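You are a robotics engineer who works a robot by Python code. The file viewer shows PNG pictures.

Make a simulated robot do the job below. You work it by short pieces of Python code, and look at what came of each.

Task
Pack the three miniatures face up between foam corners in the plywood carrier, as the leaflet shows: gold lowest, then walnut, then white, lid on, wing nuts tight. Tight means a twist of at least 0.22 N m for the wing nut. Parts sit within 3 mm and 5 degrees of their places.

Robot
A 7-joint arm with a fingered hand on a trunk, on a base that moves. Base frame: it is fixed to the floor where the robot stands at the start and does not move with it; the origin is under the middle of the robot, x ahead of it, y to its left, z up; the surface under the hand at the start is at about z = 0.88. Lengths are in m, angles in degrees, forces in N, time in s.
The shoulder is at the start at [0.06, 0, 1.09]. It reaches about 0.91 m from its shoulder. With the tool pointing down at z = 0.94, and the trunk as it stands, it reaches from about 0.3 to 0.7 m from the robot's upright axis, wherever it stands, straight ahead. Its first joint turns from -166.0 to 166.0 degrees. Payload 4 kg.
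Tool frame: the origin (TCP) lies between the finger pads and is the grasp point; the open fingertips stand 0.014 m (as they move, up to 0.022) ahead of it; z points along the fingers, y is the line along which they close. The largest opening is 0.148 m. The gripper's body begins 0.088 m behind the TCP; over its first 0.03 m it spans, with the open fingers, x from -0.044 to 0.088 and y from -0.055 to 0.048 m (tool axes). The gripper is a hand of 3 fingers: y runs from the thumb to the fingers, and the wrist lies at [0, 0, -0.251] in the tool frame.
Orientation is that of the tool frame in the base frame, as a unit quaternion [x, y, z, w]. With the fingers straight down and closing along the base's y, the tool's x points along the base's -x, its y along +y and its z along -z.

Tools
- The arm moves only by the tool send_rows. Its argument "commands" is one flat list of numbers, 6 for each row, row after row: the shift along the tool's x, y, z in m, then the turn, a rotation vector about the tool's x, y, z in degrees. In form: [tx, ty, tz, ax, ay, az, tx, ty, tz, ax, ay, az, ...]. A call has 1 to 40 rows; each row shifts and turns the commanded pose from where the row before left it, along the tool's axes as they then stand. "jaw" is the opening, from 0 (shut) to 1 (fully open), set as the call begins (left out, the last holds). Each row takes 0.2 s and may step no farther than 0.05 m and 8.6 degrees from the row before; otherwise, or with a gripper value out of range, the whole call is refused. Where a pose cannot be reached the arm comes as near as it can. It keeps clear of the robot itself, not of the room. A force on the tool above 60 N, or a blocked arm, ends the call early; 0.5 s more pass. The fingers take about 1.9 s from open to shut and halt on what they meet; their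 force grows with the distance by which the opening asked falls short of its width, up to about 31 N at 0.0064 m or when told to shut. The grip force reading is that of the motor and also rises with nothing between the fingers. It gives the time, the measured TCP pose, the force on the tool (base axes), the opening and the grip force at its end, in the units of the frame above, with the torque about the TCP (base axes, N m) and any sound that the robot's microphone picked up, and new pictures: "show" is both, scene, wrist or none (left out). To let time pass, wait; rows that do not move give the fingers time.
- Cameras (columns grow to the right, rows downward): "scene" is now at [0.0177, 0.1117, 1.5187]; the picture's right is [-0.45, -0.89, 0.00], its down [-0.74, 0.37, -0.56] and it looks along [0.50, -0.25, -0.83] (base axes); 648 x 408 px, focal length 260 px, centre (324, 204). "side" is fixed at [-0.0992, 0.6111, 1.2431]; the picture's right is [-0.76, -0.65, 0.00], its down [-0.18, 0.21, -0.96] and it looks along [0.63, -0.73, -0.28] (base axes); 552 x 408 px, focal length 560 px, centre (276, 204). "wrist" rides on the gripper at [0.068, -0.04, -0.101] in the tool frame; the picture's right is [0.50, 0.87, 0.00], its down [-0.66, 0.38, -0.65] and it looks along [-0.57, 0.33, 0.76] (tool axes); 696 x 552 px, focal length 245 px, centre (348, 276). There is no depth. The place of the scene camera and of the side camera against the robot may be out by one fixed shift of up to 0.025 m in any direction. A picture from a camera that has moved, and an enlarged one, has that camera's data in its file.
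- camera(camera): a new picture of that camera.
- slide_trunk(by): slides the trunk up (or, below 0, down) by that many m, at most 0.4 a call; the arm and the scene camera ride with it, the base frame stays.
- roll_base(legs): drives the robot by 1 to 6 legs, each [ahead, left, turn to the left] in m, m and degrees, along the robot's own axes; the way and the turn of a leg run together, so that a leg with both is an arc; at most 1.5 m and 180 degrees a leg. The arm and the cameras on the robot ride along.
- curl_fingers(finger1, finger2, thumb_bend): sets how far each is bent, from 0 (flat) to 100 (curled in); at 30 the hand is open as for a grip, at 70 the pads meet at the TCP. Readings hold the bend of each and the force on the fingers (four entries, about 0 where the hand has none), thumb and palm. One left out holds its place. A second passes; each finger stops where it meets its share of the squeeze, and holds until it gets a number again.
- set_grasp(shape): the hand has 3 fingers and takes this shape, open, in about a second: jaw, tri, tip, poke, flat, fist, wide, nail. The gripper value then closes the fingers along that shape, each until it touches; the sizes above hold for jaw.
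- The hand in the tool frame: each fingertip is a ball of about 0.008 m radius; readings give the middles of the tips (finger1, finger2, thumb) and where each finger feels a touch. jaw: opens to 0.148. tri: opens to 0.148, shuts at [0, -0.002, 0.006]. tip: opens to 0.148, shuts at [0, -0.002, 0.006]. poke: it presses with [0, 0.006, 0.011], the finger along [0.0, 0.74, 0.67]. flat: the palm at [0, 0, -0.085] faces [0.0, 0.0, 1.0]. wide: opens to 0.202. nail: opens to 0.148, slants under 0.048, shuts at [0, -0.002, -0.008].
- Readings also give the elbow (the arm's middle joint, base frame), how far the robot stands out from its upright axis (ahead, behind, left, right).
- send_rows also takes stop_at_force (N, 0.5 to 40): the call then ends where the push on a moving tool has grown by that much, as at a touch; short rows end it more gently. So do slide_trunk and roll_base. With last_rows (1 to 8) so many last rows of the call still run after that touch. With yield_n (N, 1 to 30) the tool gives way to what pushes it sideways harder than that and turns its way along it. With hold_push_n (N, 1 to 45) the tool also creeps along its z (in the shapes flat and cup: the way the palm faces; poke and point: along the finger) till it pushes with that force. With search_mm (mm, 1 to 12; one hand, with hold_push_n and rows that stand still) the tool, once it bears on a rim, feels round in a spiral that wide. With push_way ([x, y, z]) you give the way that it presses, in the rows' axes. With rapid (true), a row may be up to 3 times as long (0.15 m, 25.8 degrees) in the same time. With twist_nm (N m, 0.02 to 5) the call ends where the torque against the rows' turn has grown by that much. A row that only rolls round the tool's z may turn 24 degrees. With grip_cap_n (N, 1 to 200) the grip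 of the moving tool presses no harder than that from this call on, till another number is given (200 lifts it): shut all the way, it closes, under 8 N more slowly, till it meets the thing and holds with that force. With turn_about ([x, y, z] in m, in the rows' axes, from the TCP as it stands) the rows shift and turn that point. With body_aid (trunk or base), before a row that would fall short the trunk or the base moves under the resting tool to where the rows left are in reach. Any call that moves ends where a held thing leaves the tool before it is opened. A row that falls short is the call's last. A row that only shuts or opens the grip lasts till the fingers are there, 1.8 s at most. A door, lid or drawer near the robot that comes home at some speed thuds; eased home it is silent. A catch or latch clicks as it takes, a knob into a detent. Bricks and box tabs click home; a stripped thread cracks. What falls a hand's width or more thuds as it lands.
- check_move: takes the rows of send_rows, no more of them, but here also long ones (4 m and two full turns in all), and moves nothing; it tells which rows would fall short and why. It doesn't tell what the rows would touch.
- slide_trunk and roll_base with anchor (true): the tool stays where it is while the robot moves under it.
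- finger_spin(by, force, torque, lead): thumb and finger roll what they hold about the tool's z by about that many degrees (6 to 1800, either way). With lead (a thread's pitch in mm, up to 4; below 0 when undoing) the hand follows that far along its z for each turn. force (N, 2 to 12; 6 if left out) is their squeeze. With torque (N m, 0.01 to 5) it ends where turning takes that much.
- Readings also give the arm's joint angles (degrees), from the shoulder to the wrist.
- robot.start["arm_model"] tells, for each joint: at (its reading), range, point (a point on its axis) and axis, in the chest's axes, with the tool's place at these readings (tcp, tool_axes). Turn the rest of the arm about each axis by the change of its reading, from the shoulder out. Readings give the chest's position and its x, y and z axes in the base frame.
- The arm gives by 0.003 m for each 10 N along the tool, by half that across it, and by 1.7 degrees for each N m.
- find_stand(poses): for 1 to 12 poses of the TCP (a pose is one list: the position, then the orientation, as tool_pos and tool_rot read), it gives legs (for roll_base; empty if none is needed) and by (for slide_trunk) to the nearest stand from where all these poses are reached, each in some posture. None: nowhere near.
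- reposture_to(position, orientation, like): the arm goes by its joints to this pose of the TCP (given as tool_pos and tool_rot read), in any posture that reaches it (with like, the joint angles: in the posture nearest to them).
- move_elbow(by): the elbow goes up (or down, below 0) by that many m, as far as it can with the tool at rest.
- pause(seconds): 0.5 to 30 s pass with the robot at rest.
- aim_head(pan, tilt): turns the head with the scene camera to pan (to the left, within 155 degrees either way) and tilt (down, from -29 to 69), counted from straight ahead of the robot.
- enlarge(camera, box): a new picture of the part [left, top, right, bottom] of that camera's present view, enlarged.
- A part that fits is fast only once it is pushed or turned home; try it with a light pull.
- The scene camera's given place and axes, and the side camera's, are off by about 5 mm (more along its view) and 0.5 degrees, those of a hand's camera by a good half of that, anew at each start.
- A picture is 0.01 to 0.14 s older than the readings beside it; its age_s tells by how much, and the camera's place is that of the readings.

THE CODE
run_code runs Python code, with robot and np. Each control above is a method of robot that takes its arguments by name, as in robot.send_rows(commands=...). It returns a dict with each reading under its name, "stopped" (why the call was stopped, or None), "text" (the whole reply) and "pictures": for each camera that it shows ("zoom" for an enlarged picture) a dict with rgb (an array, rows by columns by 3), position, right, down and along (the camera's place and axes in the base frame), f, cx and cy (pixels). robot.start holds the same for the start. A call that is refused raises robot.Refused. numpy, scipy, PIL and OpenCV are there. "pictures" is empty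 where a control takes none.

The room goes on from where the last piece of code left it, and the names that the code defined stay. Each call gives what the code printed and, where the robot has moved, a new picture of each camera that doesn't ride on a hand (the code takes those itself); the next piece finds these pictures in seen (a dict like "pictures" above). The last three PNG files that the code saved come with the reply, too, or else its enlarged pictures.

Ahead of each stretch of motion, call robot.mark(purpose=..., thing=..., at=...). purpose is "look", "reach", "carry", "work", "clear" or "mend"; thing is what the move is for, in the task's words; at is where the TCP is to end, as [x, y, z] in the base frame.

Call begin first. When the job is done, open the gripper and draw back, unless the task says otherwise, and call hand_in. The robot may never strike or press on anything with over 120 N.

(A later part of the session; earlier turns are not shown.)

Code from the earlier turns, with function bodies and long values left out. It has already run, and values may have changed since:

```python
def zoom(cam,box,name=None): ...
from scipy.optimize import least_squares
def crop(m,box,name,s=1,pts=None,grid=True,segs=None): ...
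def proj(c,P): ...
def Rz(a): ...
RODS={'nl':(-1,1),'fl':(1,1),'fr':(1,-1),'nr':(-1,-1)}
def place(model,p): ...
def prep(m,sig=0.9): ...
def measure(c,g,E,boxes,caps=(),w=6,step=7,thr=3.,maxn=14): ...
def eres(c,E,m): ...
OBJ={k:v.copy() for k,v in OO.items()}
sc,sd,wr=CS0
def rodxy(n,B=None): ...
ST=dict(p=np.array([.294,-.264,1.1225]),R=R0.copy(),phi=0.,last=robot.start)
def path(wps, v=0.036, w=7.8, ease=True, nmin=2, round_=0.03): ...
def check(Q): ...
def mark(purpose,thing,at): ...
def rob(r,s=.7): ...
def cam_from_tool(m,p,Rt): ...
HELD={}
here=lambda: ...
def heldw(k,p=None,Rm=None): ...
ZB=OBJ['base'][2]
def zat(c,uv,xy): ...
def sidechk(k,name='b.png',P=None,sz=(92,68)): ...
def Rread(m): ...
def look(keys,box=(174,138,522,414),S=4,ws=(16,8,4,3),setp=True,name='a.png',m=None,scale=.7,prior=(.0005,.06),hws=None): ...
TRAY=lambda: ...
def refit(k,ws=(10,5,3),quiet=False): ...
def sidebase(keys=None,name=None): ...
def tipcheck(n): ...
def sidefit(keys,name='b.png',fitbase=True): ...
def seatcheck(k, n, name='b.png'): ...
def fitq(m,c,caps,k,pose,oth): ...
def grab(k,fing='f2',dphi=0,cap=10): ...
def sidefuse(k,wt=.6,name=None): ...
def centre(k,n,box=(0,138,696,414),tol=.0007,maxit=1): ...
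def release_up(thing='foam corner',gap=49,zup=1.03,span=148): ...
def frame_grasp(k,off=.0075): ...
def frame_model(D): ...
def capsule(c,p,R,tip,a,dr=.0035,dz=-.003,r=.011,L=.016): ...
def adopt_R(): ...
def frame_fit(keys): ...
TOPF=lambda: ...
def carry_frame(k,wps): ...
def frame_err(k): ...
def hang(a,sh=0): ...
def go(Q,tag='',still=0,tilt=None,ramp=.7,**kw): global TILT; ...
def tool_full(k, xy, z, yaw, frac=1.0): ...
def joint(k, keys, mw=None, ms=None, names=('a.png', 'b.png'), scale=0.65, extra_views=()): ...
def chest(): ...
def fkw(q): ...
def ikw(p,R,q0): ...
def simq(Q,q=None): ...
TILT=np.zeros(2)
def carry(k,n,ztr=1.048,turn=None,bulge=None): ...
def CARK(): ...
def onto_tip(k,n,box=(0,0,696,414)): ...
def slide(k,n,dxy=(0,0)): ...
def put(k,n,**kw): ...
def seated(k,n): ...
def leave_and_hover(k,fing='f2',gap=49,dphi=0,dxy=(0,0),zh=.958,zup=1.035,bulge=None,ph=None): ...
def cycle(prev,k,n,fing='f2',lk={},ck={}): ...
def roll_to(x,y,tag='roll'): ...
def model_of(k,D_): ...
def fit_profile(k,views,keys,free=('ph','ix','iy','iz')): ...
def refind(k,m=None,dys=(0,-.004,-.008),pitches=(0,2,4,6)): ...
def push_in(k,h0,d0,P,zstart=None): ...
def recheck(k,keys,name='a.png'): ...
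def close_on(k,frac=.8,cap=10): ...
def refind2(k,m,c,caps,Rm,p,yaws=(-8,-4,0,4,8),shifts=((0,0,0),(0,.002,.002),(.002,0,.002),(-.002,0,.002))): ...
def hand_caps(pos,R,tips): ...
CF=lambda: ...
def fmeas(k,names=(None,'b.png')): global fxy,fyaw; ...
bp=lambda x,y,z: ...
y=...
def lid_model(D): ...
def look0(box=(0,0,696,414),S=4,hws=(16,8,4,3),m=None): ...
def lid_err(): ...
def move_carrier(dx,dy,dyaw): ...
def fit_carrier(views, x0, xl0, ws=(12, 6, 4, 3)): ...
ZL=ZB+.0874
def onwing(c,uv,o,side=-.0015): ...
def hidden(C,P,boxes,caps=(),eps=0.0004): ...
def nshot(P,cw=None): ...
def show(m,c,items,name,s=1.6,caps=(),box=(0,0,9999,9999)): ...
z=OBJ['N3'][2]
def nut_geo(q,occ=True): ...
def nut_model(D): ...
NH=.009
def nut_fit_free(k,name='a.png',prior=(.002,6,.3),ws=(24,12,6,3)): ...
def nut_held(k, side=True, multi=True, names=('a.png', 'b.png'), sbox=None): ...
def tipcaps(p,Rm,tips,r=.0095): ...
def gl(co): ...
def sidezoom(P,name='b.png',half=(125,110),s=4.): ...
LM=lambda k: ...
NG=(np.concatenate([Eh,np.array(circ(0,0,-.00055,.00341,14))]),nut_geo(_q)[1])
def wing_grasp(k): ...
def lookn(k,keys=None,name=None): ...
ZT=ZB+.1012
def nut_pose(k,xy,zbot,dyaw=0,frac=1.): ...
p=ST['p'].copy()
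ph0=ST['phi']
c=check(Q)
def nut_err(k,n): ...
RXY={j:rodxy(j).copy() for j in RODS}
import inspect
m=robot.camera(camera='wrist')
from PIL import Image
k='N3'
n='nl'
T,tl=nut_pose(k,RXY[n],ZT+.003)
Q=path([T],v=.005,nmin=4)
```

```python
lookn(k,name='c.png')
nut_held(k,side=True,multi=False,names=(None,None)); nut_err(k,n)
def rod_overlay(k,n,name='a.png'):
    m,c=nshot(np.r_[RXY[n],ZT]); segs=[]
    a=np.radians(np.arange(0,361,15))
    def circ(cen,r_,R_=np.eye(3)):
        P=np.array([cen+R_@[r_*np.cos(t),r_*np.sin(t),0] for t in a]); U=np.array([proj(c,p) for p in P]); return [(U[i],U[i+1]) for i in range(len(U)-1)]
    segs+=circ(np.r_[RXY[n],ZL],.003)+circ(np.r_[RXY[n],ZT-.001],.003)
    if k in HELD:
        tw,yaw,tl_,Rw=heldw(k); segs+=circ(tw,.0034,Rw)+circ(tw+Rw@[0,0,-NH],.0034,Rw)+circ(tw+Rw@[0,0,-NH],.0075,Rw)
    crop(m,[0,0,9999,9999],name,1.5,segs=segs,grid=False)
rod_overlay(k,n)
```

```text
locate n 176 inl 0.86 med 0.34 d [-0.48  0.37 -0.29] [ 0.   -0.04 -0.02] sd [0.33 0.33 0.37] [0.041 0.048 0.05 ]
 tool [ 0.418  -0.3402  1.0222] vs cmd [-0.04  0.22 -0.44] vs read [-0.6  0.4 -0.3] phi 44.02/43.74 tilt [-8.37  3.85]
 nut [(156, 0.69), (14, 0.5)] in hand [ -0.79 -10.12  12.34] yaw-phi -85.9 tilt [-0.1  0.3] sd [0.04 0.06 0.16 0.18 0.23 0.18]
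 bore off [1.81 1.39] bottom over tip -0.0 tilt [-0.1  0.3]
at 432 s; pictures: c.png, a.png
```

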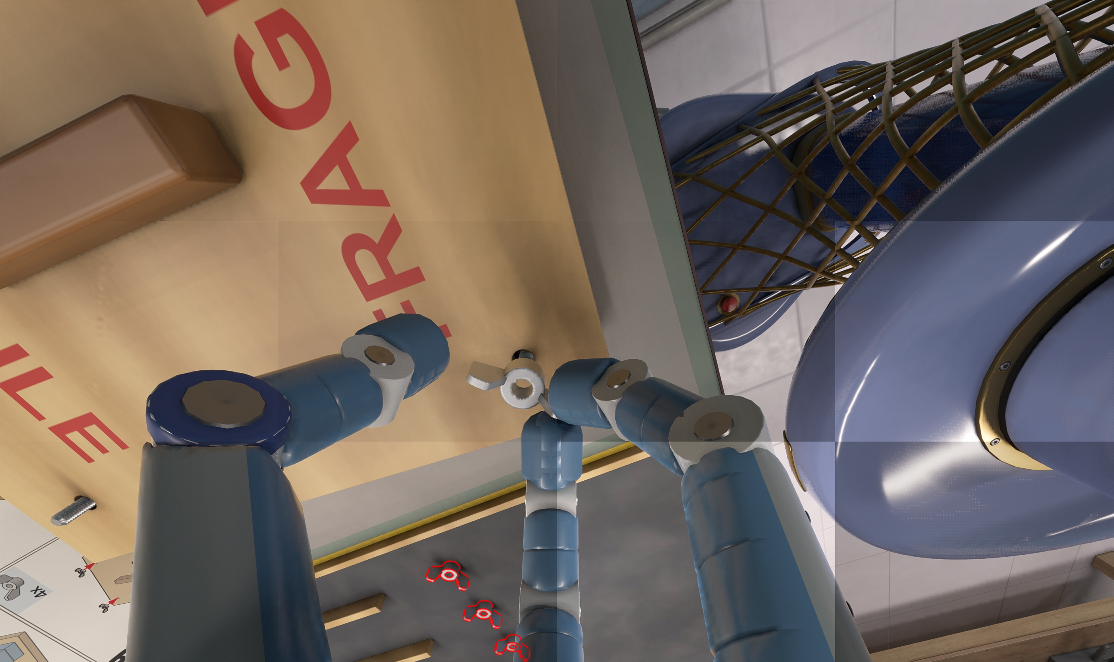

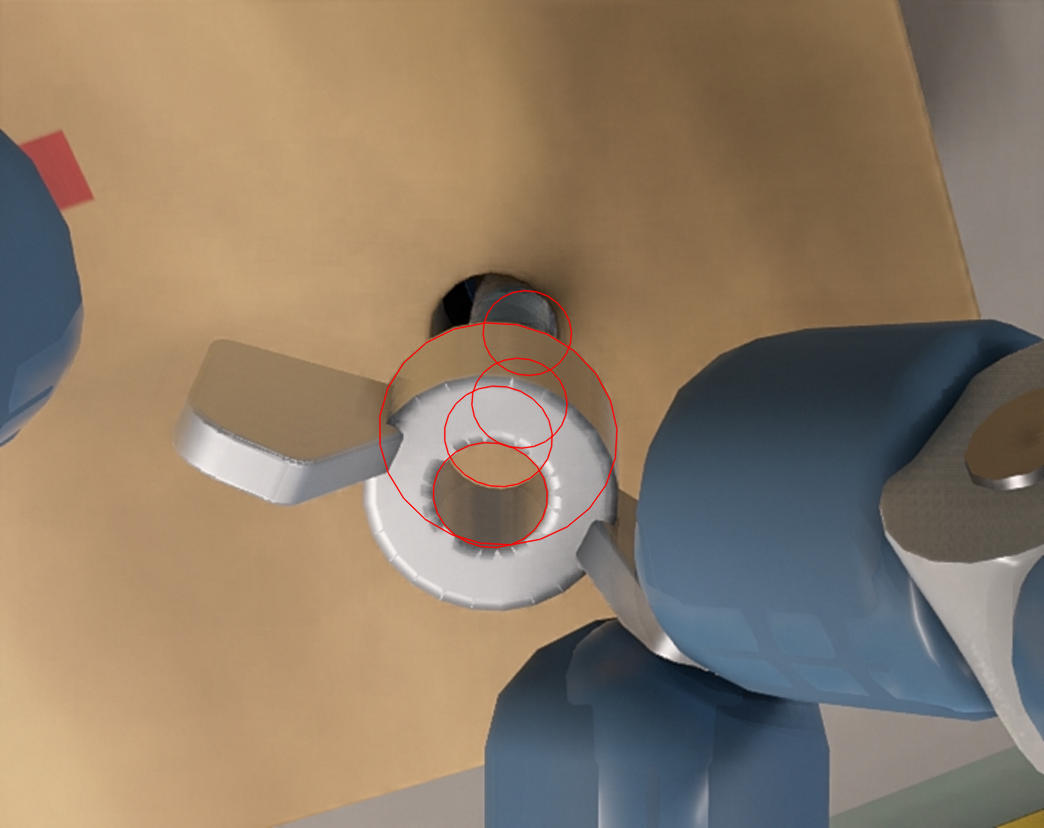

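```python
HELD[k]=(HELD[k][0],np.array([.0003,-.0105,.0103]))
T=here()+[-.0005,-.0006,-.0047,0]
Q=path([T-[0,0,-.003,0],T],v=.0012,nmin=4,round_=.001); print(np.round(Q,4))
r=go(Q,'on',stop_at_force=2,still=2)
print(r['fingertips'],r['touch'])
ms,cs=sidezoom(np.r_[RXY[n],ZT+.003],'b.png')
ST['pm']=ST['p'].copy()
m,c=nshot(np.r_[RXY[n],ZT]); crop(m,[0,0,9999,9999],'a.png',1.5,grid=False);
```

```text
[[ 0.4179 -0.3403  1.0219 43.7391]
 [ 0.4177 -0.3405  1.0213 43.7391]
 [ 0.4175 -0.3408  1.0204 43.7391]
 [ 0.4175 -0.3408  1.0194 43.7391]
 [ 0.4175 -0.3408  1.0185 43.7391]
 [ 0.4175 -0.3408  1.0178 43.7391]
 [ 0.4175 -0.3408  1.0175 43.7391]]
on t 434.2 pos [0.4178, -0.342, 1.0174] d(mm) [ 0.3 -1.2 -0.1] phi 43.97/43.74 tilt [-8.41  3.75] F [-0.2, -0.9, 0.1] T [0.01, 0.01, -0.01] gap 0.0322 gf 4.6 ff [4.6, 4.7, 0.0, 0.0, 0.0, 0.0]  
[[0.0099, 0.003, 0.0055], [-0.0048, 0.0045, 0.0028], [-0.0007, -0.0424, 0.0062]] [[0.0036, 0.0035, 0.0033], [0.0013, 0.0044, 0.0041], None]
at 434 s; pictures: scene, side, b.png, a.png
```

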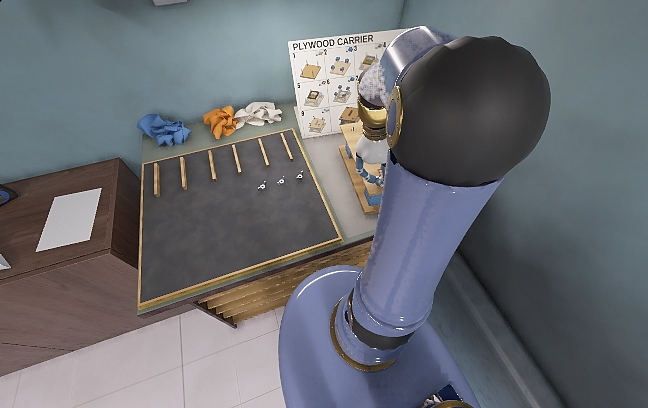

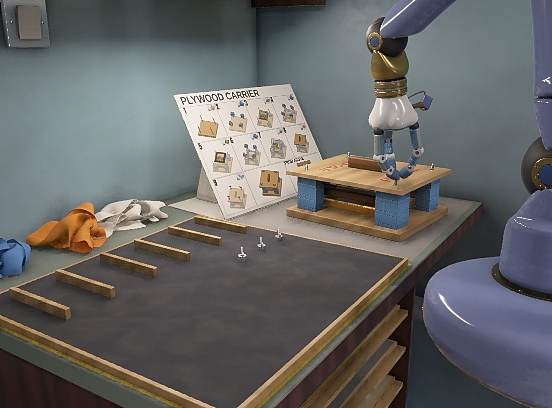

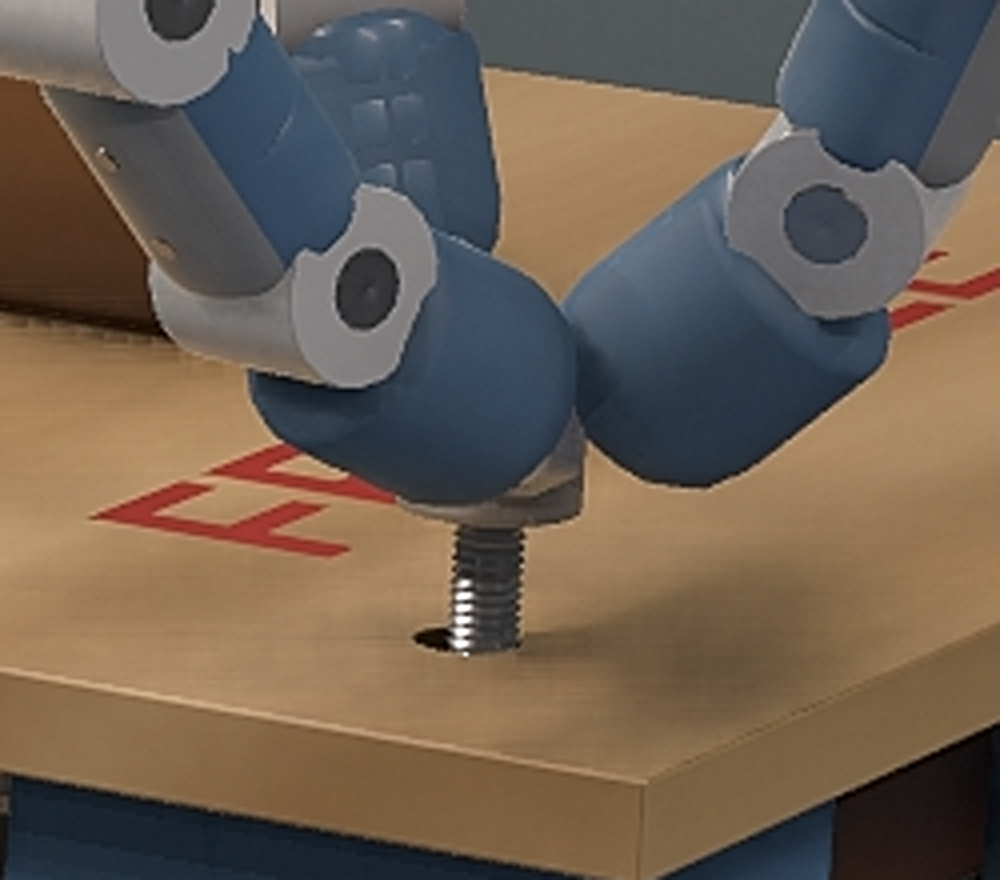

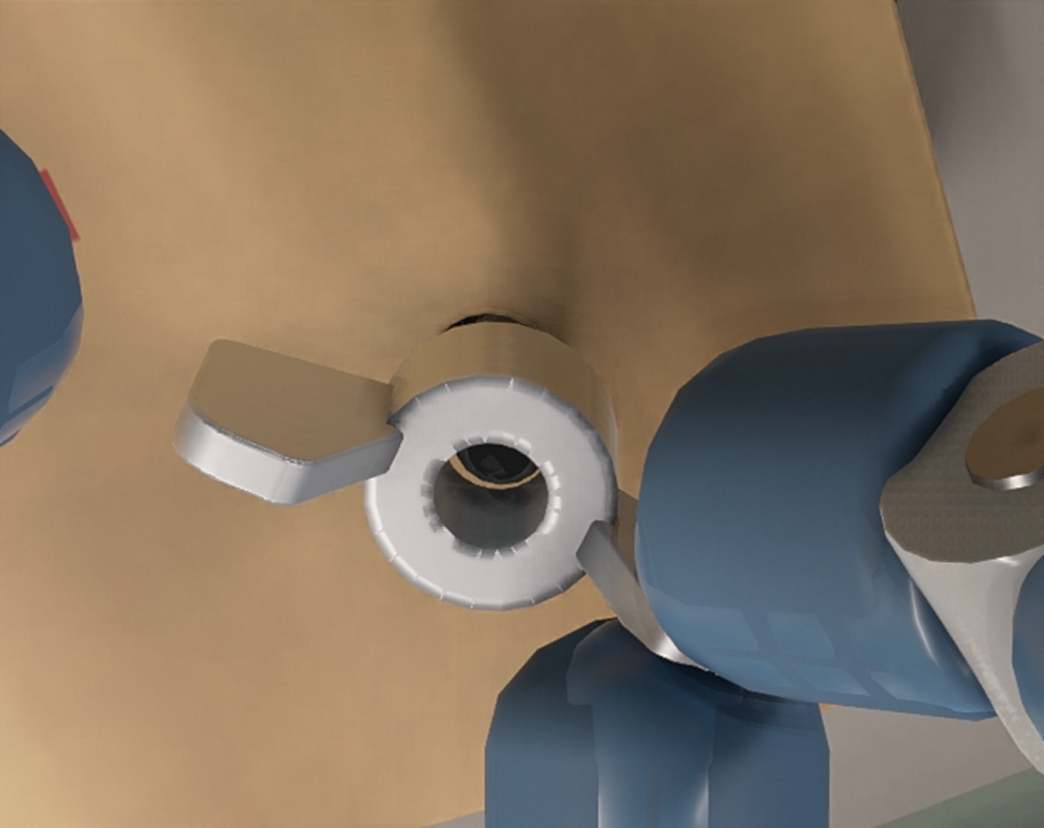

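```python
Q=[here()-[0,0,.0005*i,0] for i in range(1,7)]
r=go(Q,'on',stop_at_force=1.5,still=2)
print(r['fingertips'],r['touch'])
ms,cs=sidezoom(np.r_[RXY[n],ZT+.003],'b.png')
m,c=nshot(np.r_[RXY[n],ZT]); crop(m,[0,0,9999,9999],'a.png',1.5,grid=False);
```

```text
on t 436.1 pos [0.4164, -0.3414, 1.0153] d(mm) [-1.1 -0.6  0.8] phi 43.82/43.74 tilt [-8.24  3.95] F [0.3, 1.5, -0.2] T [-0.02, -0.01, 0.0] gap 0.0314 gf 3.9 ff [3.3, 4.4, 0.0, 0.0, 0.0, 0.1] STOP stopped in row 7: the force on the tool changed by as much as was asked; the commanded pose now lies on the row's line, as far along as the tool got
[[0.008, 0.0031, 0.0041], [-0.0043, -0.0011, 0.0019], [-0.0007, -0.0424, 0.0062]] [[0.0041, 0.0036, 0.0057], [-0.0002, 0.0005, 0.0091], None]
at 436 s; pictures: scene, side, b.png, a.png
```

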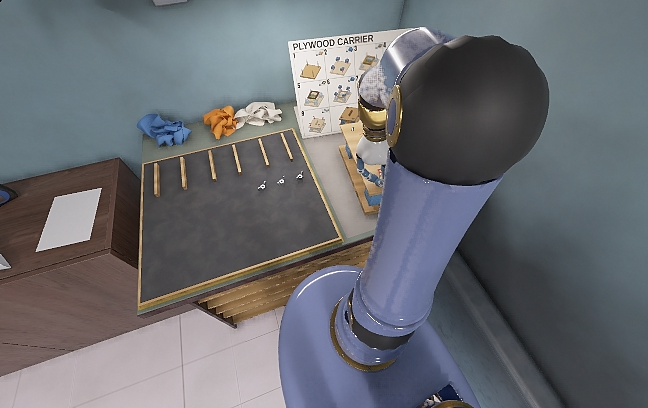

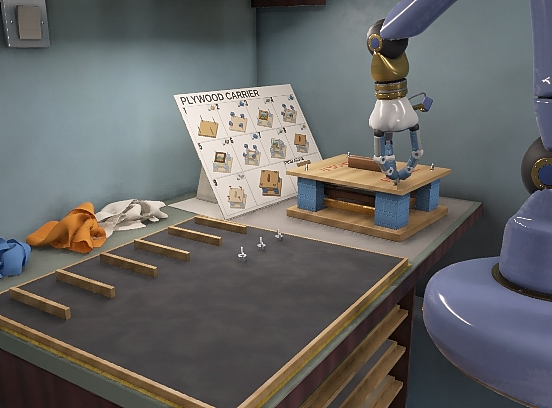

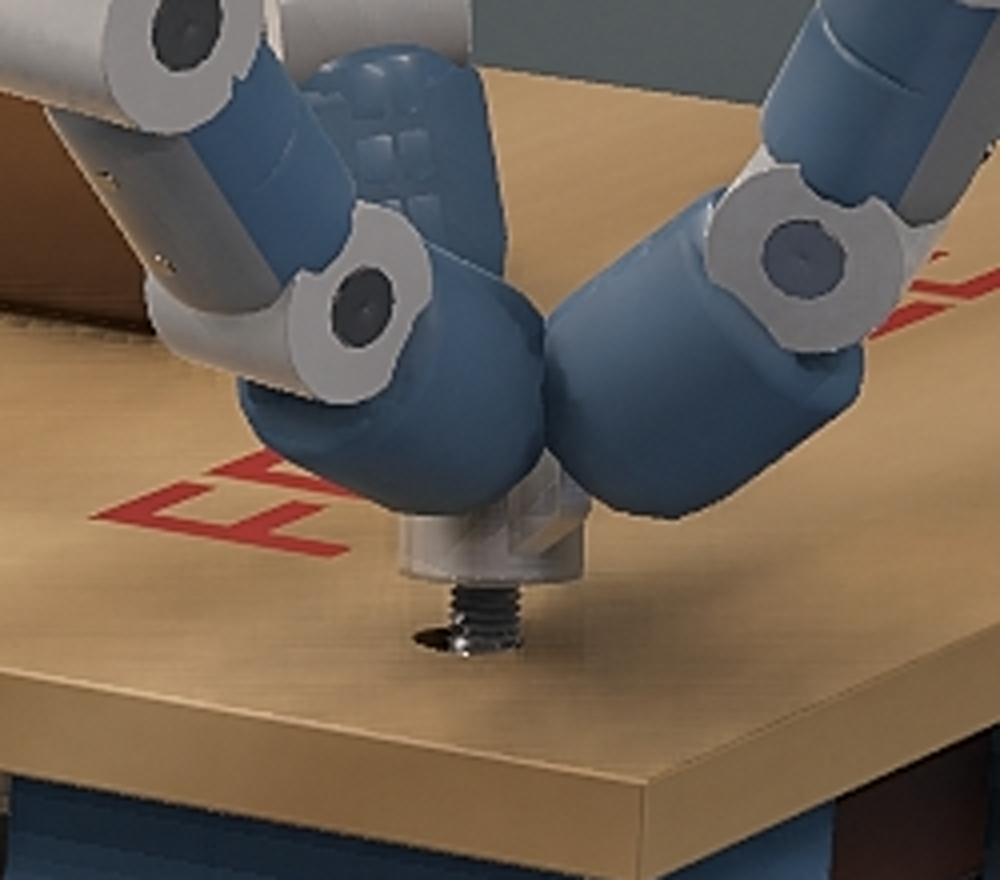

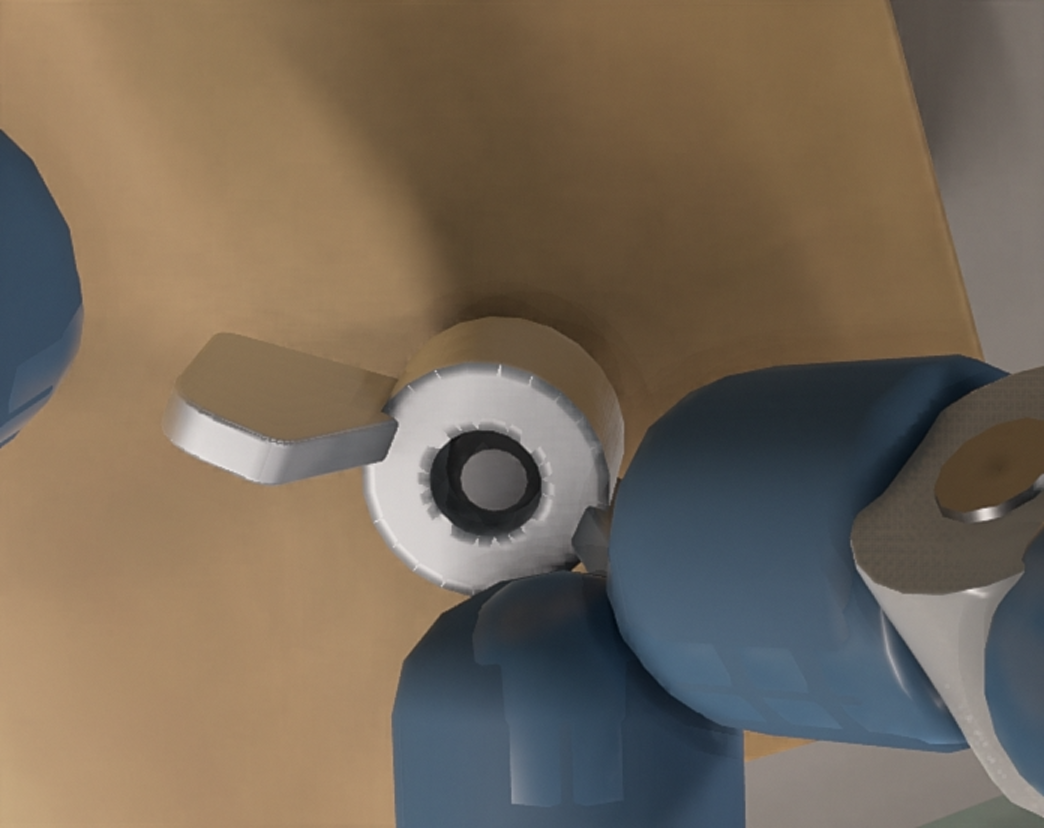

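```python
ST['pm']=ST['p'].copy()
_H=HELD.pop(k); 
look(LM(k),box=(0,0,696,414),name=None); 
HELD[k]=(_H[0],_H[1]+[0,0,.003])
b=nut_held(k,side=True,multi=True); nut_err(k,n); print(heldw(k))
print(ST['last']['text'])
```

```text
locate n 21 inl 0.67 med 0.89 d [ 0.05 -0.18 -0.25] [-0.03  0.01 -0.01] sd [0.37 0.45 0.39] [0.046 0.049 0.057]
 tool [ 0.4172 -0.3421  1.0144] vs cmd [ 0.8  -0.66 -0.89] vs read [ 0.  -0.2 -0.3] phi 44.03/43.74 tilt [-8.35  3.83]
 nut [(142, 0.73), (14, 0.29)] in hand [ -1.24 -10.39  13.95] yaw-phi -83.5 tilt [3.9 5. ] sd [0.04 0.06 0.19 0.2  0.27 0.2 ]
 bore off [0.7  0.09] bottom over tip -9.4 tilt [3.9 5. ]
(array([ 0.4244, -0.3507,  1.0011]), np.float64(-39.7888721388735), array([3.9443, 5.0448]), array([[ 0.7636,  0.6397,  0.088 ],
       [-0.636 ,  0.7686, -0.0688],
       [-0.1117, -0.0034,  0.9937]]))
time_s: 436.1
tool_pos: [0.4164, -0.3414, 1.0153]
tool_rot: [-0.372, 0.925, -0.054, -0.059]
ft_force: [0.3, 1.5, -0.2]
wrist_torque: [-0.02, -0.01, 0.0]
finger_gap: 0.0314
gripper_force: 3.9
shape: fingers
bend: [71.0, 73.0, 51.0]
finger forces: [3.3, 4.4, 0.0, 0.0, 0.0, 0.1]
fingertips: [[0.008, 0.0031, 0.0041], [-0.0043, -0.0011, 0.0019], [-0.0007, -0.0424, 0.0062]]
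touch: [[0.0041, 0.0036, 0.0057], [-0.0002, 0.0005, 0.0091], -]
joint angles: [22.2, 4.1, -5.6, 121.5, -10.2, 56.8, -141.0]
elbow: [0.1559, -0.2416, 1.4229]
joints allow a turn about the tool's z of: [310.0, -30.0]
trunk travel left (down, up): [-0.523, 0.067]
robot x, y, heading: [0.0394, -0.245, 15.2]
stands out: [0.42, 0.291, 0.307, 0.301]
chest position: [0.0407, -0.2468, 1.088]
chest axes: [[0.9659, 0.2588, -0.0002], [-0.2588, 0.9659, -0.0001], [0.0002, 0.0002, 1.0]]
head pan, tilt: [-26.7, 55.9]
stopped in row 7: the force on the tool changed by as much as was asked; the commanded pose now lies on the row's line, as far along as the tool got
at 436 s; pictures: a.png, b.png
```

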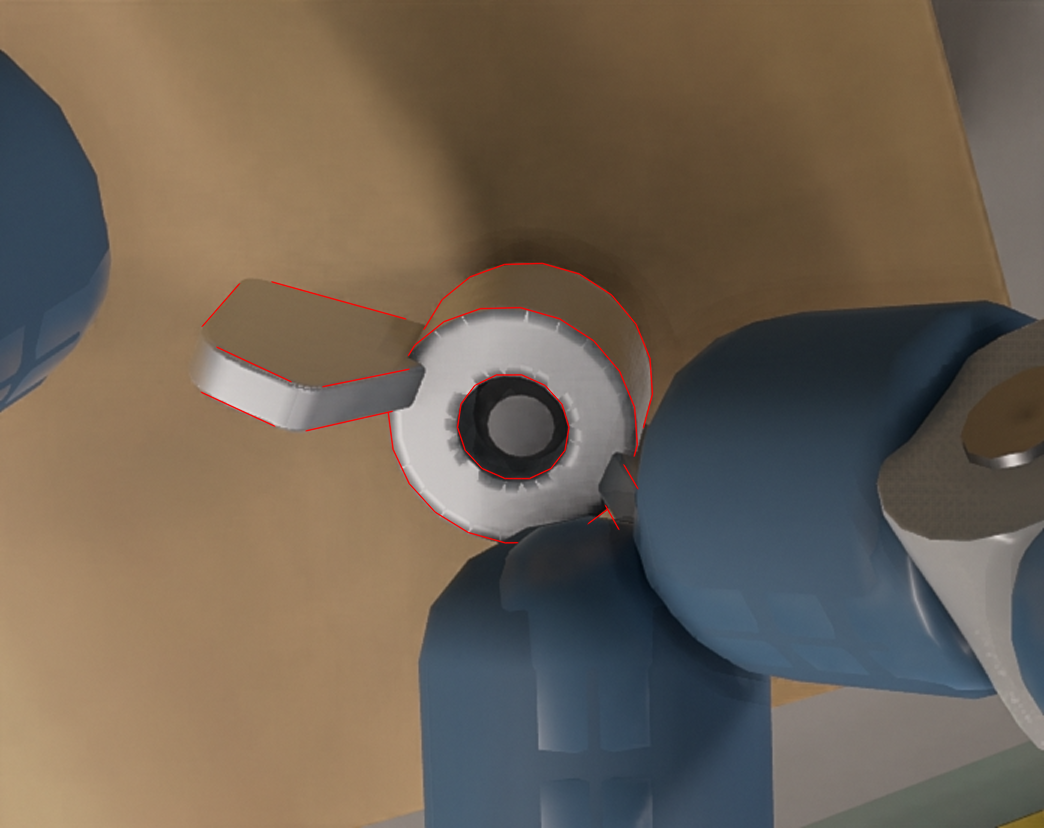

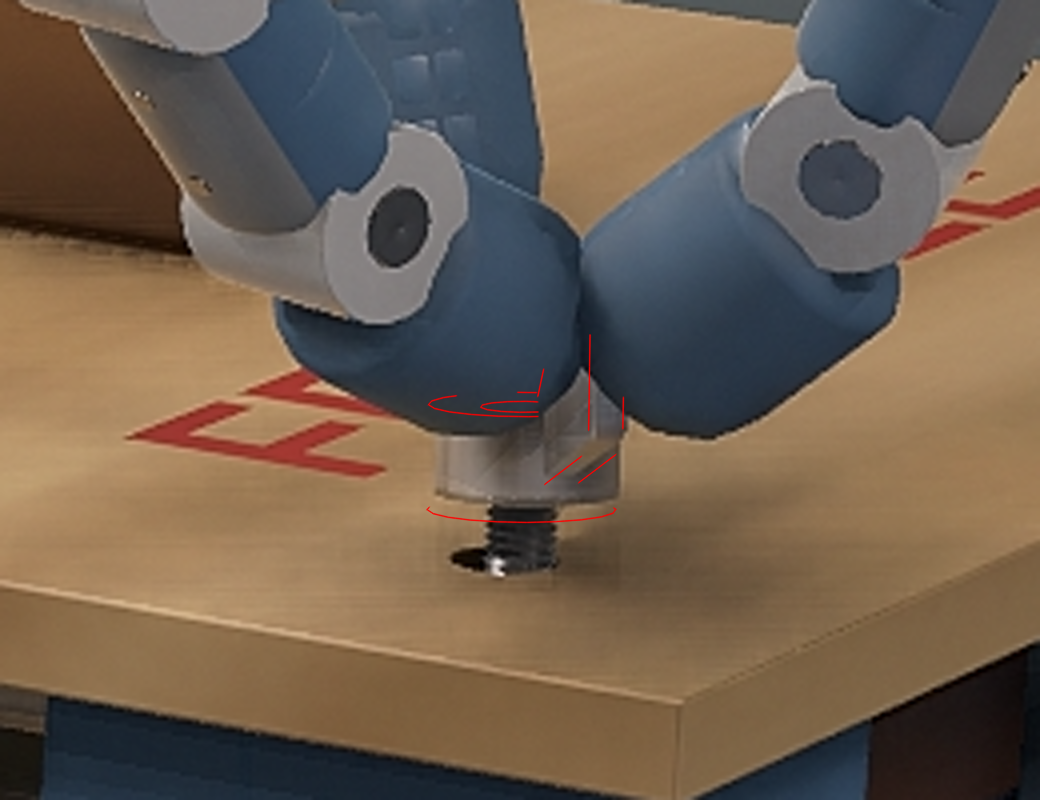

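```python
RT={'nl':np.array([.4236,-.3500])}
T=np.r_[RT[n],1.0135,20.2]
mark('reach','wing nut',T)
Q=path([T],v=.003,w=5,nmin=4); print(check(Q),simq(Q))
r=go([here()],'open',jaw=66/148)
print(r['fingertips'])
r=go(Q,'centre',tilt=(0,0),ramp=1.,stop_at_force=4)
HELD.pop(k)
ms,cs=sidezoom(np.r_[RXY[n],ZT-.003],'b.png')
m=zoom('wrist',[290,200,406,292]); crop(m,[0,0,9999,9999],'a.png',1.5,grid=False);
print(r['fingertips'],r['joint angles'])
```

```text
every row is in reach (array([  26.,    4.,  -10.,  121.,    1.,   55., -131.]), 0.0)
open t 438.4 pos [0.4162, -0.3419, 1.0155] d(mm) [-1.   0.2  1.1] phi 43.97/43.74 tilt [-8.31  3.79] F [-0.6, -0.6, -0.5] T [-0.02, 0.01, 0.02] gap 0.0666 gf 0.1 ff [0.0, 0.0, 0.0, 0.0, 0.0, 0.0]  
[[0.035, 0.0204, 0.0064], [-0.0351, 0.0198, 0.007], [-0.0001, -0.0411, 0.0059]]
centre t 440.3 pos [0.4244, -0.348, 1.0157] d(mm) [0.8 2.  2.2] phi 20.28/20.20 tilt [ 0.27 -0.19] F [0.1, -0.1, 0.4] T [0.02, 0.02, -0.01] gap 0.0662 gf 0.1 ff [0.0, 0.1, 0.0, 0.0, 0.0, 0.0]  
[[0.035, 0.0204, 0.0064], [-0.0351, 0.0198, 0.007], [-0.0001, -0.0411, 0.0059]] [26.3, 4.1, -9.4, 121.0, 1.3, 54.8, -131.9]
at 440 s; pictures: scene, side, b.png, a.png
```

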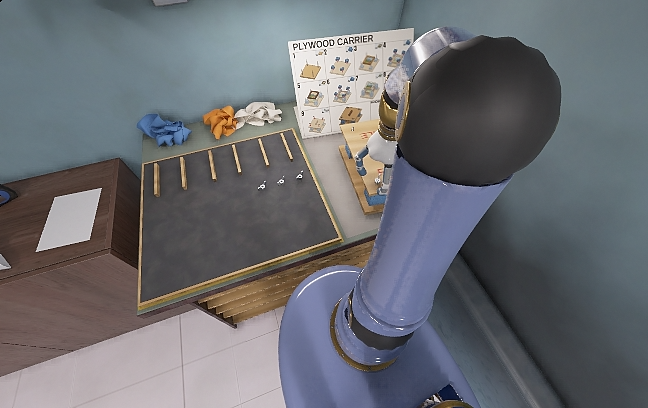

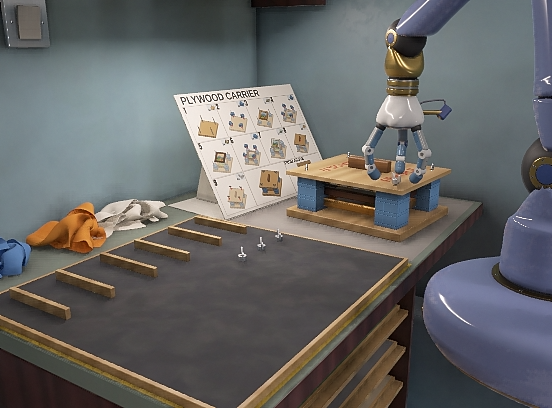

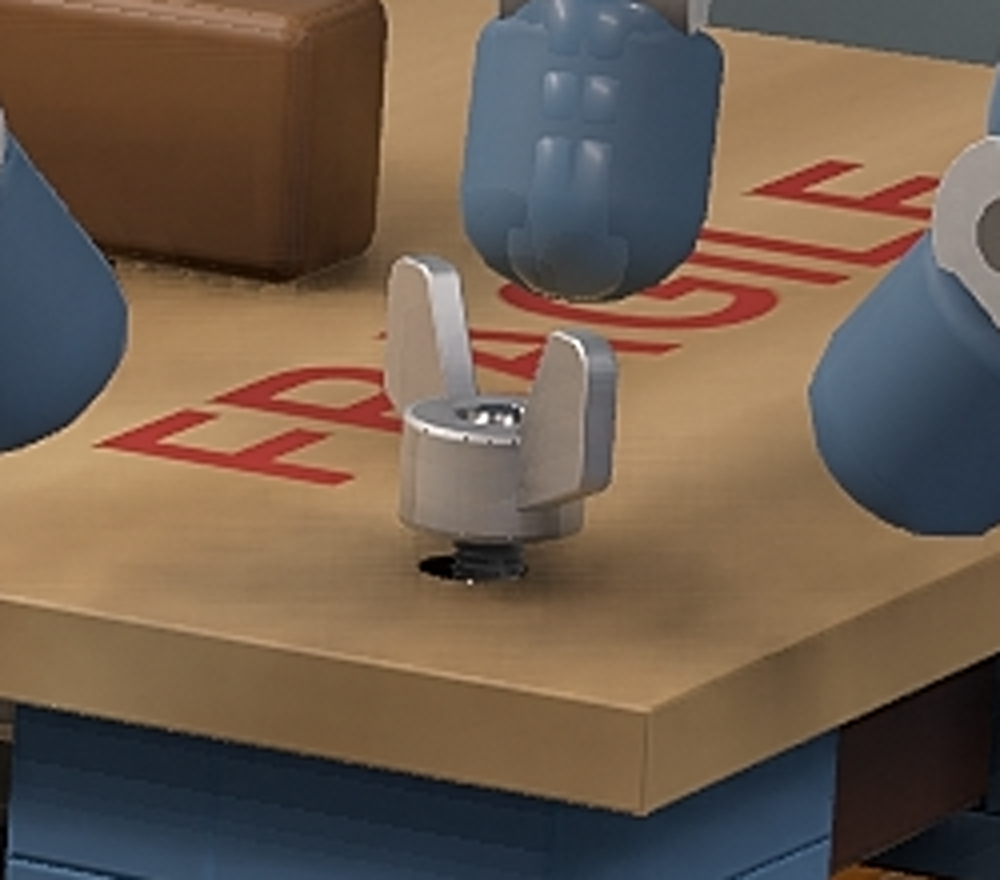

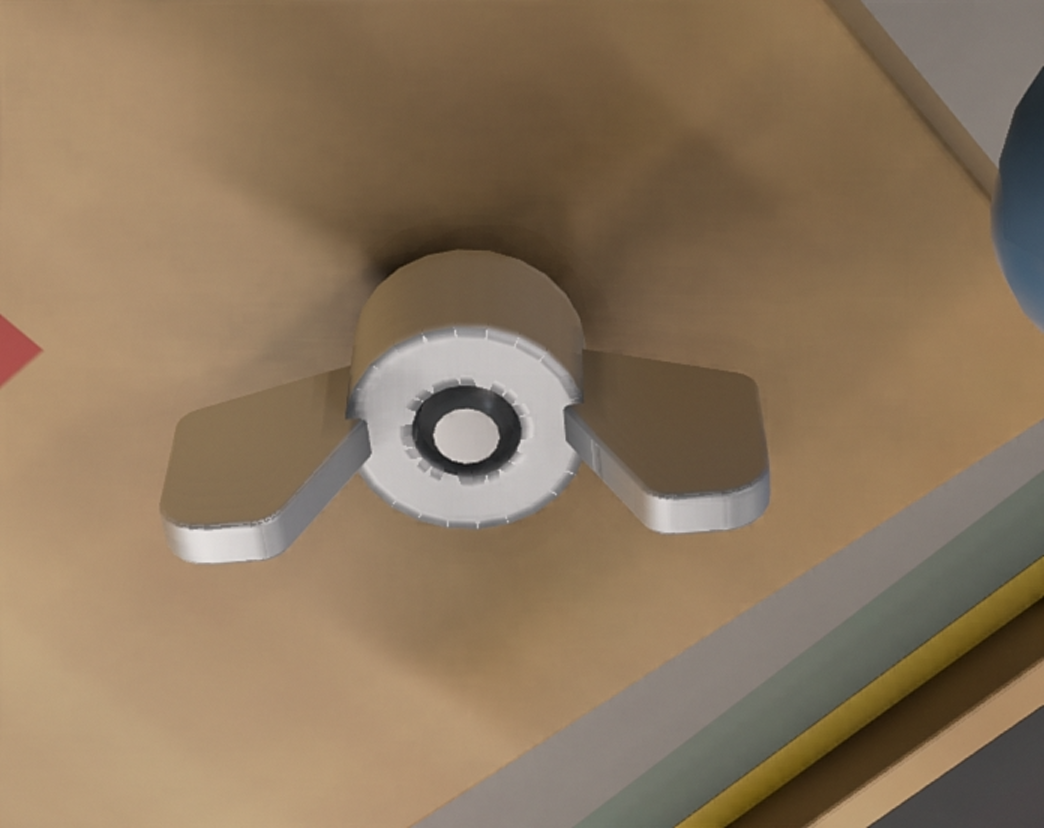

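```python
def nut_side(k,n,name='b.png',z0=None,yaw0=None,ws=(8,4,3)):
    # height, yaw and sideways place of a nut on its rod from the side camera
    o=OBJ[k].copy(); 
    if z0 is not None: o[2]=z0
    if yaw0 is not None: o[3]=yaw0
    ms,cs=sidezoom(o[:3],None); caps=hand_caps(ST['p'],ST['R'],ST['last']['fingertips']); caps=[(q,r_*.9) for q,r_ in caps]
    v=o[:3]-cs['position']; lat=np.r_[-v[1],v[0],0]/np.linalg.norm(v[:2]); x=np.zeros(3)
    ps=lambda x:(Rz(o[3]+x[2]),o[:3]+lat*x[0]+[0,0,x[1]])
    for w in ws:
        E,Bx=place(NG,ps(x)); q=measure(cs,prep(ms),E,Bx,caps,w=w)
        s=least_squares(lambda x:np.r_[rob(eres(cs,place(NG,ps(x))[0],q),max(.7,w/5)),x/[.002,.003,20]],x,x_scale=[.001,.001,1]); x=s.x
    res=eres(cs,place(NG,ps(x))[0],q); uv=proj(cs,o[:3])
    if name: show(ms,cs,[(k,ps(x))],name,4,caps,box=(uv[0]-110,uv[1]-80,uv[0]+110,uv[1]+80))
    print(' side: n',len(res),'inl %.2f'%np.mean(abs(res)<1),'lat %.2f'%(x[0]*1e3),'gap to lid %.2f'%((o[2]+x[1]-NH-ZL)*1e3),'yaw %.1f'%(o[3]+x[2]))
    return o[2]+x[1],o[3]+x[2]
def nut_wrist(k,name='a.png',yaws=(0,),ws=(20,10,5,3),setp=True):
    # the tool's place against a level nut on its rod (OBJ[k]), from the wrist zoom; gives the nut's yaw as well
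    r=ST['last']; p=np.array(r['tool_pos']); m=zoom('wrist',[290,202,406,294]); Rt=Rread(m); ST['f0']=m['f']/6
    c=cam_from_tool(m,p,Rt); caps=tipcaps(p,Rt,r['fingertips']); o=OBJ[k]; best=None; pm=prep(m)
    for y0 in yaws:
        x=np.r_[0,0,0,y0]; ps=lambda x:(Rz(o[3]+x[3]),o[:3]+x[:3])
        for w in ws:
            E,Bx=place(NG,ps(x)); q=measure(c,pm,E,Bx,caps,w=w)
            if q is None: break
            s=least_squares(lambda x:np.r_[rob(eres(c,place(NG,ps(x))[0],q),max(.7,w/5)),x[:3]/[.002,.002,.00025],(x[3]-y0)/20],x,x_scale=[.001]*3+[1]); x=s.x
        if q is None: continue
        res=eres(c,place(NG,ps(x))[0],q); sc=np.sum(abs(res)<1)
        if best is None or sc>best[0]: best=(sc,len(res),x.copy())
    x=best[2]; pt=p-x[:3]
    if name: show(m,c,[(k,ps(x))],name,1.3,caps)
    print(' wrist: inl',best[0],'/',best[1],'tool vs read',np.round(-x[:3]*1e3,2),'tool off nut',np.round((pt-o[:3])*1e3,2),'yaw %.1f'%(o[3]+x[3]))
    OBJ[k][3]=o[3]+x[3]
    if setp: ST['p']=pt
    return pt
OBJ[k]=np.r_[RT[n],ZT,-42.]
z,y=nut_side(k,n); OBJ[k][2]=z; OBJ[k][3]=y
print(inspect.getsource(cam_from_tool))
nut_wrist(k)
```

```text
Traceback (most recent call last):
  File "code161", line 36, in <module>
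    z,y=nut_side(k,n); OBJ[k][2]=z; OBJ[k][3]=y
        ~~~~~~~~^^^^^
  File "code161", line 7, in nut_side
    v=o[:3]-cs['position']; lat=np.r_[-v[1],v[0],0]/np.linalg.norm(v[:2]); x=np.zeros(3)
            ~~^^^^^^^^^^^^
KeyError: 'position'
at 440 s; pictures: 2092_zoom.png
```

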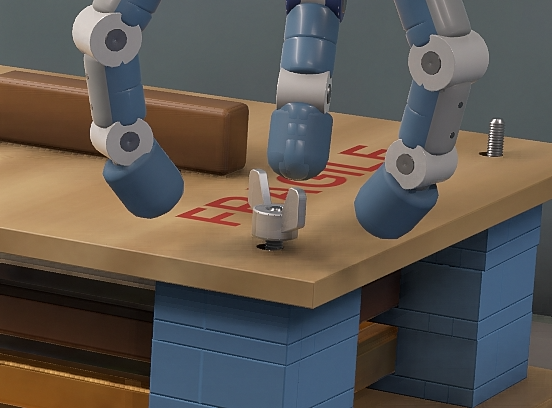

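```python
sd['position']=sd['C']
z,y=nut_side(k,n); OBJ[k][2]=z; OBJ[k][3]=y
nut_wrist(k)
```

```text
side: n 52 inl 0.73 lat -0.11 gap to lid 4.11 yaw -34.7
 wrist: inl 28 / 65 tool vs read [ 0.12 -1.54 -0.02] tool off nut [ 0.92  0.46 14.87] yaw -37.8
at 440 s; pictures: b.png, a.png
```

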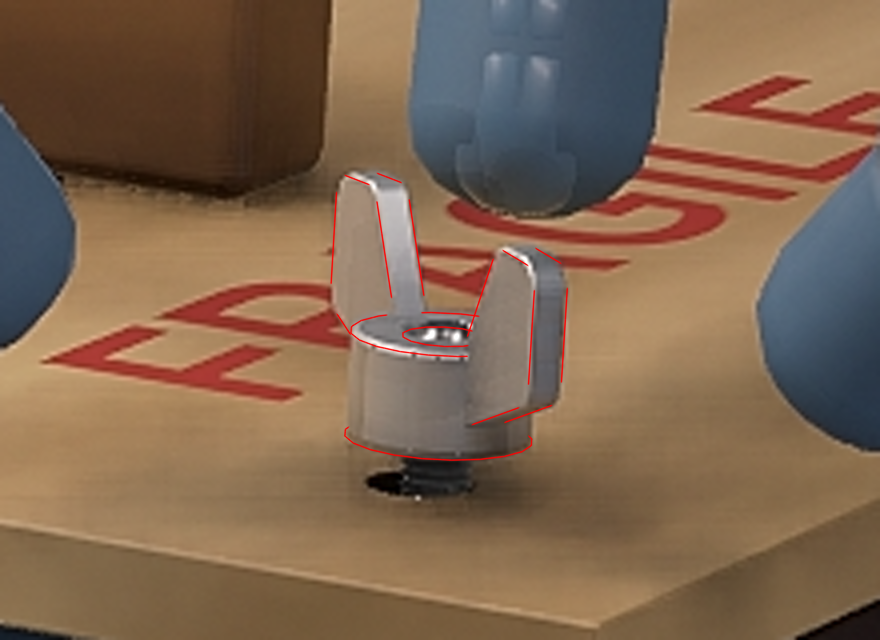

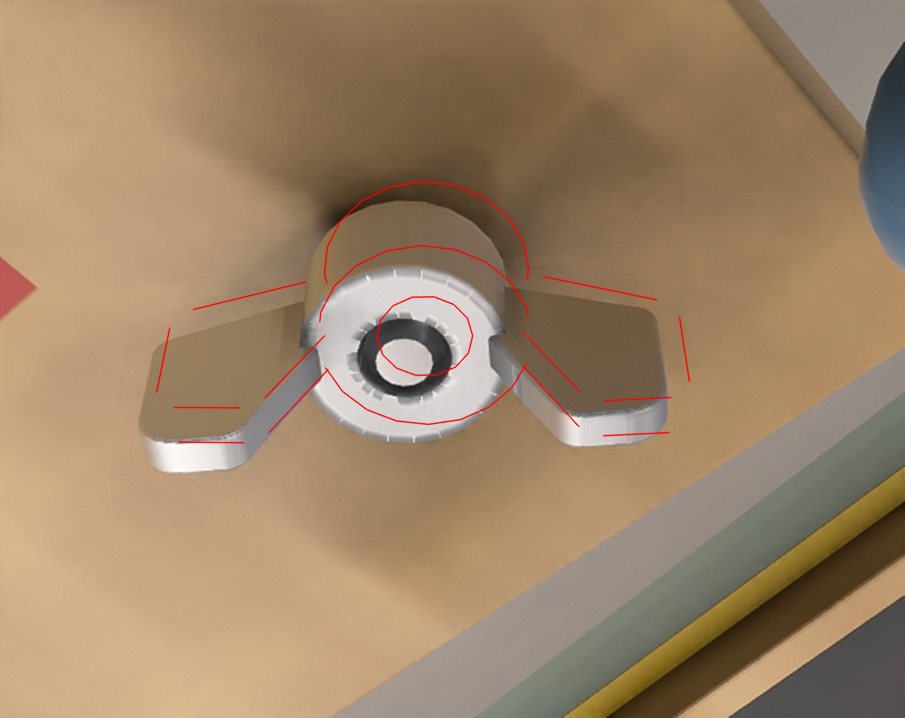

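```python
def nut_wrist(k,name='a.png',yaws=(0,),ws=(12,6,3),setp=True,st=.0018):
    r=ST['last']; p=np.array(r['tool_pos']); m=zoom('wrist',[290,202,406,294]); Rt=Rread(m)
    c=cam_from_tool(m,p,Rt); caps=tipcaps(p,Rt,r['fingertips']); o=OBJ[k].copy(); best=None; pm=prep(m)
    ps=lambda x:(Rz(o[3]+x[3]),o[:3]+x[:3])
    for y0 in yaws:
      for dx,dy in ((0,0),(1,0),(-1,0),(0,1),(0,-1),(1,1),(-1,1),(1,-1),(-1,-1)):
        x=np.r_[dx*st,dy*st,0,y0]
        for w in ws:
            E,Bx=place(NG,ps(x)); q=measure(c,pm,E,Bx,caps,w=w)
            if q is None: break
            s=least_squares(lambda x:np.r_[rob(eres(c,place(NG,ps(x))[0],q),max(.7,w/5)),x[:3]/[.003,.003,.0001],(x[3]-y0)/20],x,x_scale=[.001]*3+[1],max_nfev=12); x=s.x
        if q is None: continue
        res=eres(c,place(NG,ps(x))[0],q); sc=np.sum(abs(res)<1)
        if best is None or sc>best[0]: best=(sc,len(res),x.copy())
    x=best[2]; pt=p-x[:3]
    if name: show(m,c,[(k,ps(x))],name,1.3,caps)
    print(' wrist: inl',best[0],'/',best[1],'tool vs read',np.round(-x[:3]*1e3,2),'tool off nut',np.round((pt-o[:3])*1e3,2),'yaw %.1f'%(o[3]+x[3]))
    OBJ[k][3]=o[3]+x[3]
    if setp: ST['p']=pt
    return pt
OBJ[k][3]=-34.7
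import time; t0=time.time(); nut_wrist(k); print(time.time()-t0)
```

```text
wrist: inl 122 / 193 tool vs read [-1.95 -1.78 -0.11] tool off nut [-1.15  0.22 14.79] yaw -34.7
2.6195366382598877
at 440 s; pictures: a.png
```

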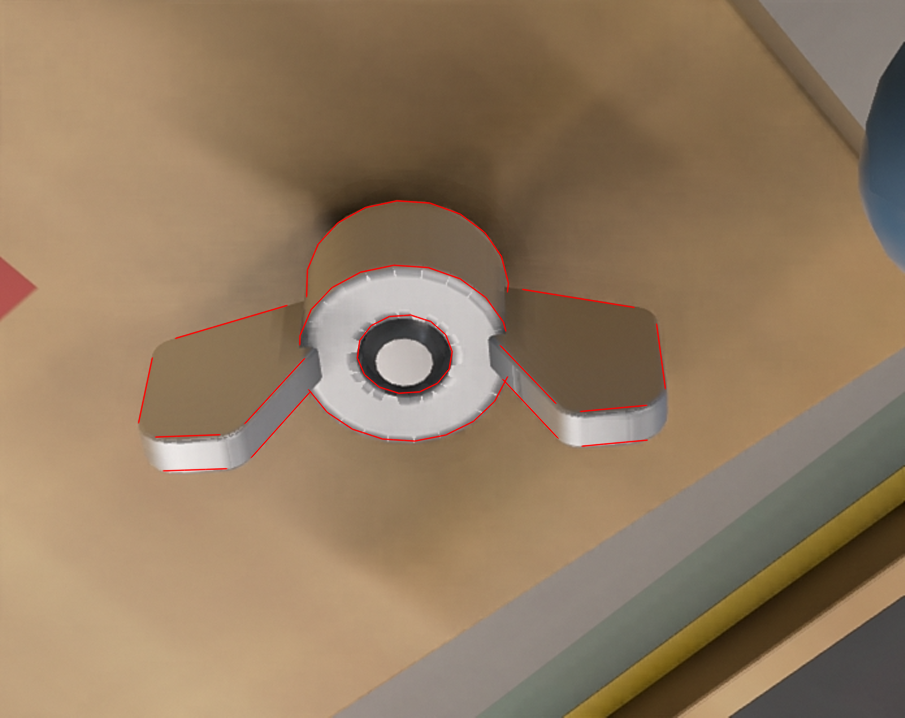

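```python
def rollq(deg,rate=22.,p=None,phi=None,ease=(.4,.8)):
    # poses for a pure roll; deg>0 is clockwise from above
    p=ST['p'] if p is None else p; phi=ST['phi'] if phi is None else phi
    n=max(1,int(np.ceil(abs(deg)/rate+2*(len(ease)-sum(ease))))); w=np.ones(n)
    if n>=2*len(ease): 
        for i,e in enumerate(ease): w[i]=w[-1-i]=e
    return [np.r_[p,phi-a] for a in np.cumsum(w)/w.sum()*deg]
ST['p']=ST['p']+[.0003,.0003,-.0007]
T=np.r_[RT[n],1.0068,OBJ[k][3]+60]
mark('reach','wing nut',T)
Q=path([T],v=.003,w=5,nmin=4); print(check(Q))
r=go(Q,'cage',jaw=22/148,grip_cap_n=5,stop_at_force=4)
print(r['fingertips'],r['touch'],r['joint angles'])
if not r['stopped']:
    mark('work','wing nut',T)
    r=go(rollq(285,rate=18),'turn',twist_nm=.1)
    print(r['fingertips'],r['touch'],r['joint angles'])
    OBJ[k][3]=ST['phi']-60
ms,cs=sidezoom(np.r_[RXY[n],ZT-.003],'b.png')
m=zoom('wrist',[290,200,406,292]); crop(m,[0,0,9999,9999],'a.png',1.3,grid=False);
```

```text
every row is in reach
cage t 441.8 pos [0.4254, -0.3496, 1.0072] d(mm) [1.8 0.4 0.4] phi 25.29/25.34 tilt [ 0.3  -0.29] F [-0.3, 0.7, 0.3] T [-0.01, 0.03, 0.02] gap 0.0231 gf 3.2 ff [0.2, 0.0, 0.1, 0.0, 0.6, 0.0]  
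[[0.0175, 0.0093, 0.0046], [-0.0158, 0.0089, 0.005], [0.0002, -0.0194, 0.0063]] [None, None, [-0.0055, -0.0148, 0.0061]] [26.7, 5.1, -9.2, 121.3, 1.5, 53.6, -137.1]
turn t 443.0 pos [0.4241, -0.3512, 1.0066] d(mm) [ 0.5 -1.2 -0.2] phi -351.40/-259.66 tilt [ 0.25 -0.33] F [0.5, -0.2, 0.0] T [0.0, -0.01, -0.05] gap 0.0225 gf 0.0 ff [0.0, 0.0, 0.0, 0.0, 0.0, 0.1] STOP stopped in row 4: the held thing left the tool; the commanded pose is now the measured one
Traceback (most recent call last):
  File "code165", line 17, in <module>
    print(r['fingertips'],r['touch'],r['joint angles'])
                          ~^^^^^^^^^
KeyError: 'touch'
at 443 s; pictures: scene, side
```

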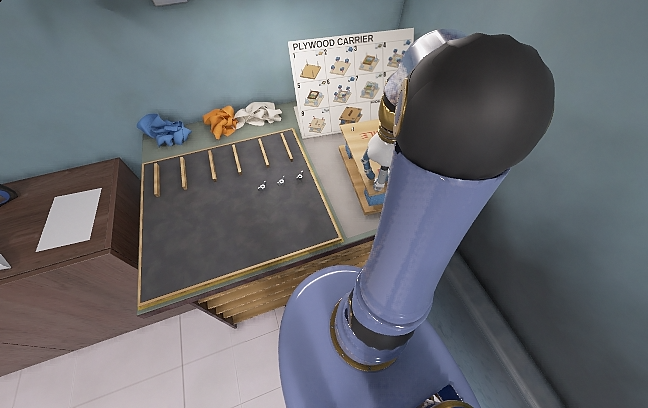

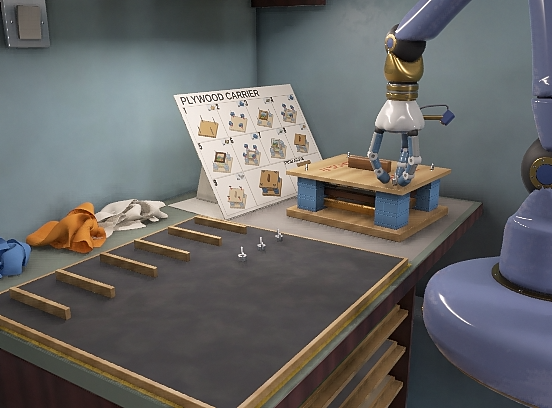

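```python
ST['phi']+=360; print(here(),TILT, r['joint angles'], r['fingertips'])
ms,cs=sidezoom(np.r_[RXY[n],ZT-.003],'b.png')
m=zoom('wrist',[290,200,406,292]); crop(m,[0,0,9999,9999],'a.png',1.3,grid=False);
```

```text
[ 0.4241 -0.3512  1.0066  8.604 ] [ 0.2544 -0.3257] [25.8, 5.0, -10.2, 121.5, 1.5, 53.4, -120.5] [[0.0172, 0.0113, 0.0059], [-0.0161, 0.0096, 0.006], [0.0002, -0.0194, 0.0063]]
at 443 s; pictures: b.png, a.png
```

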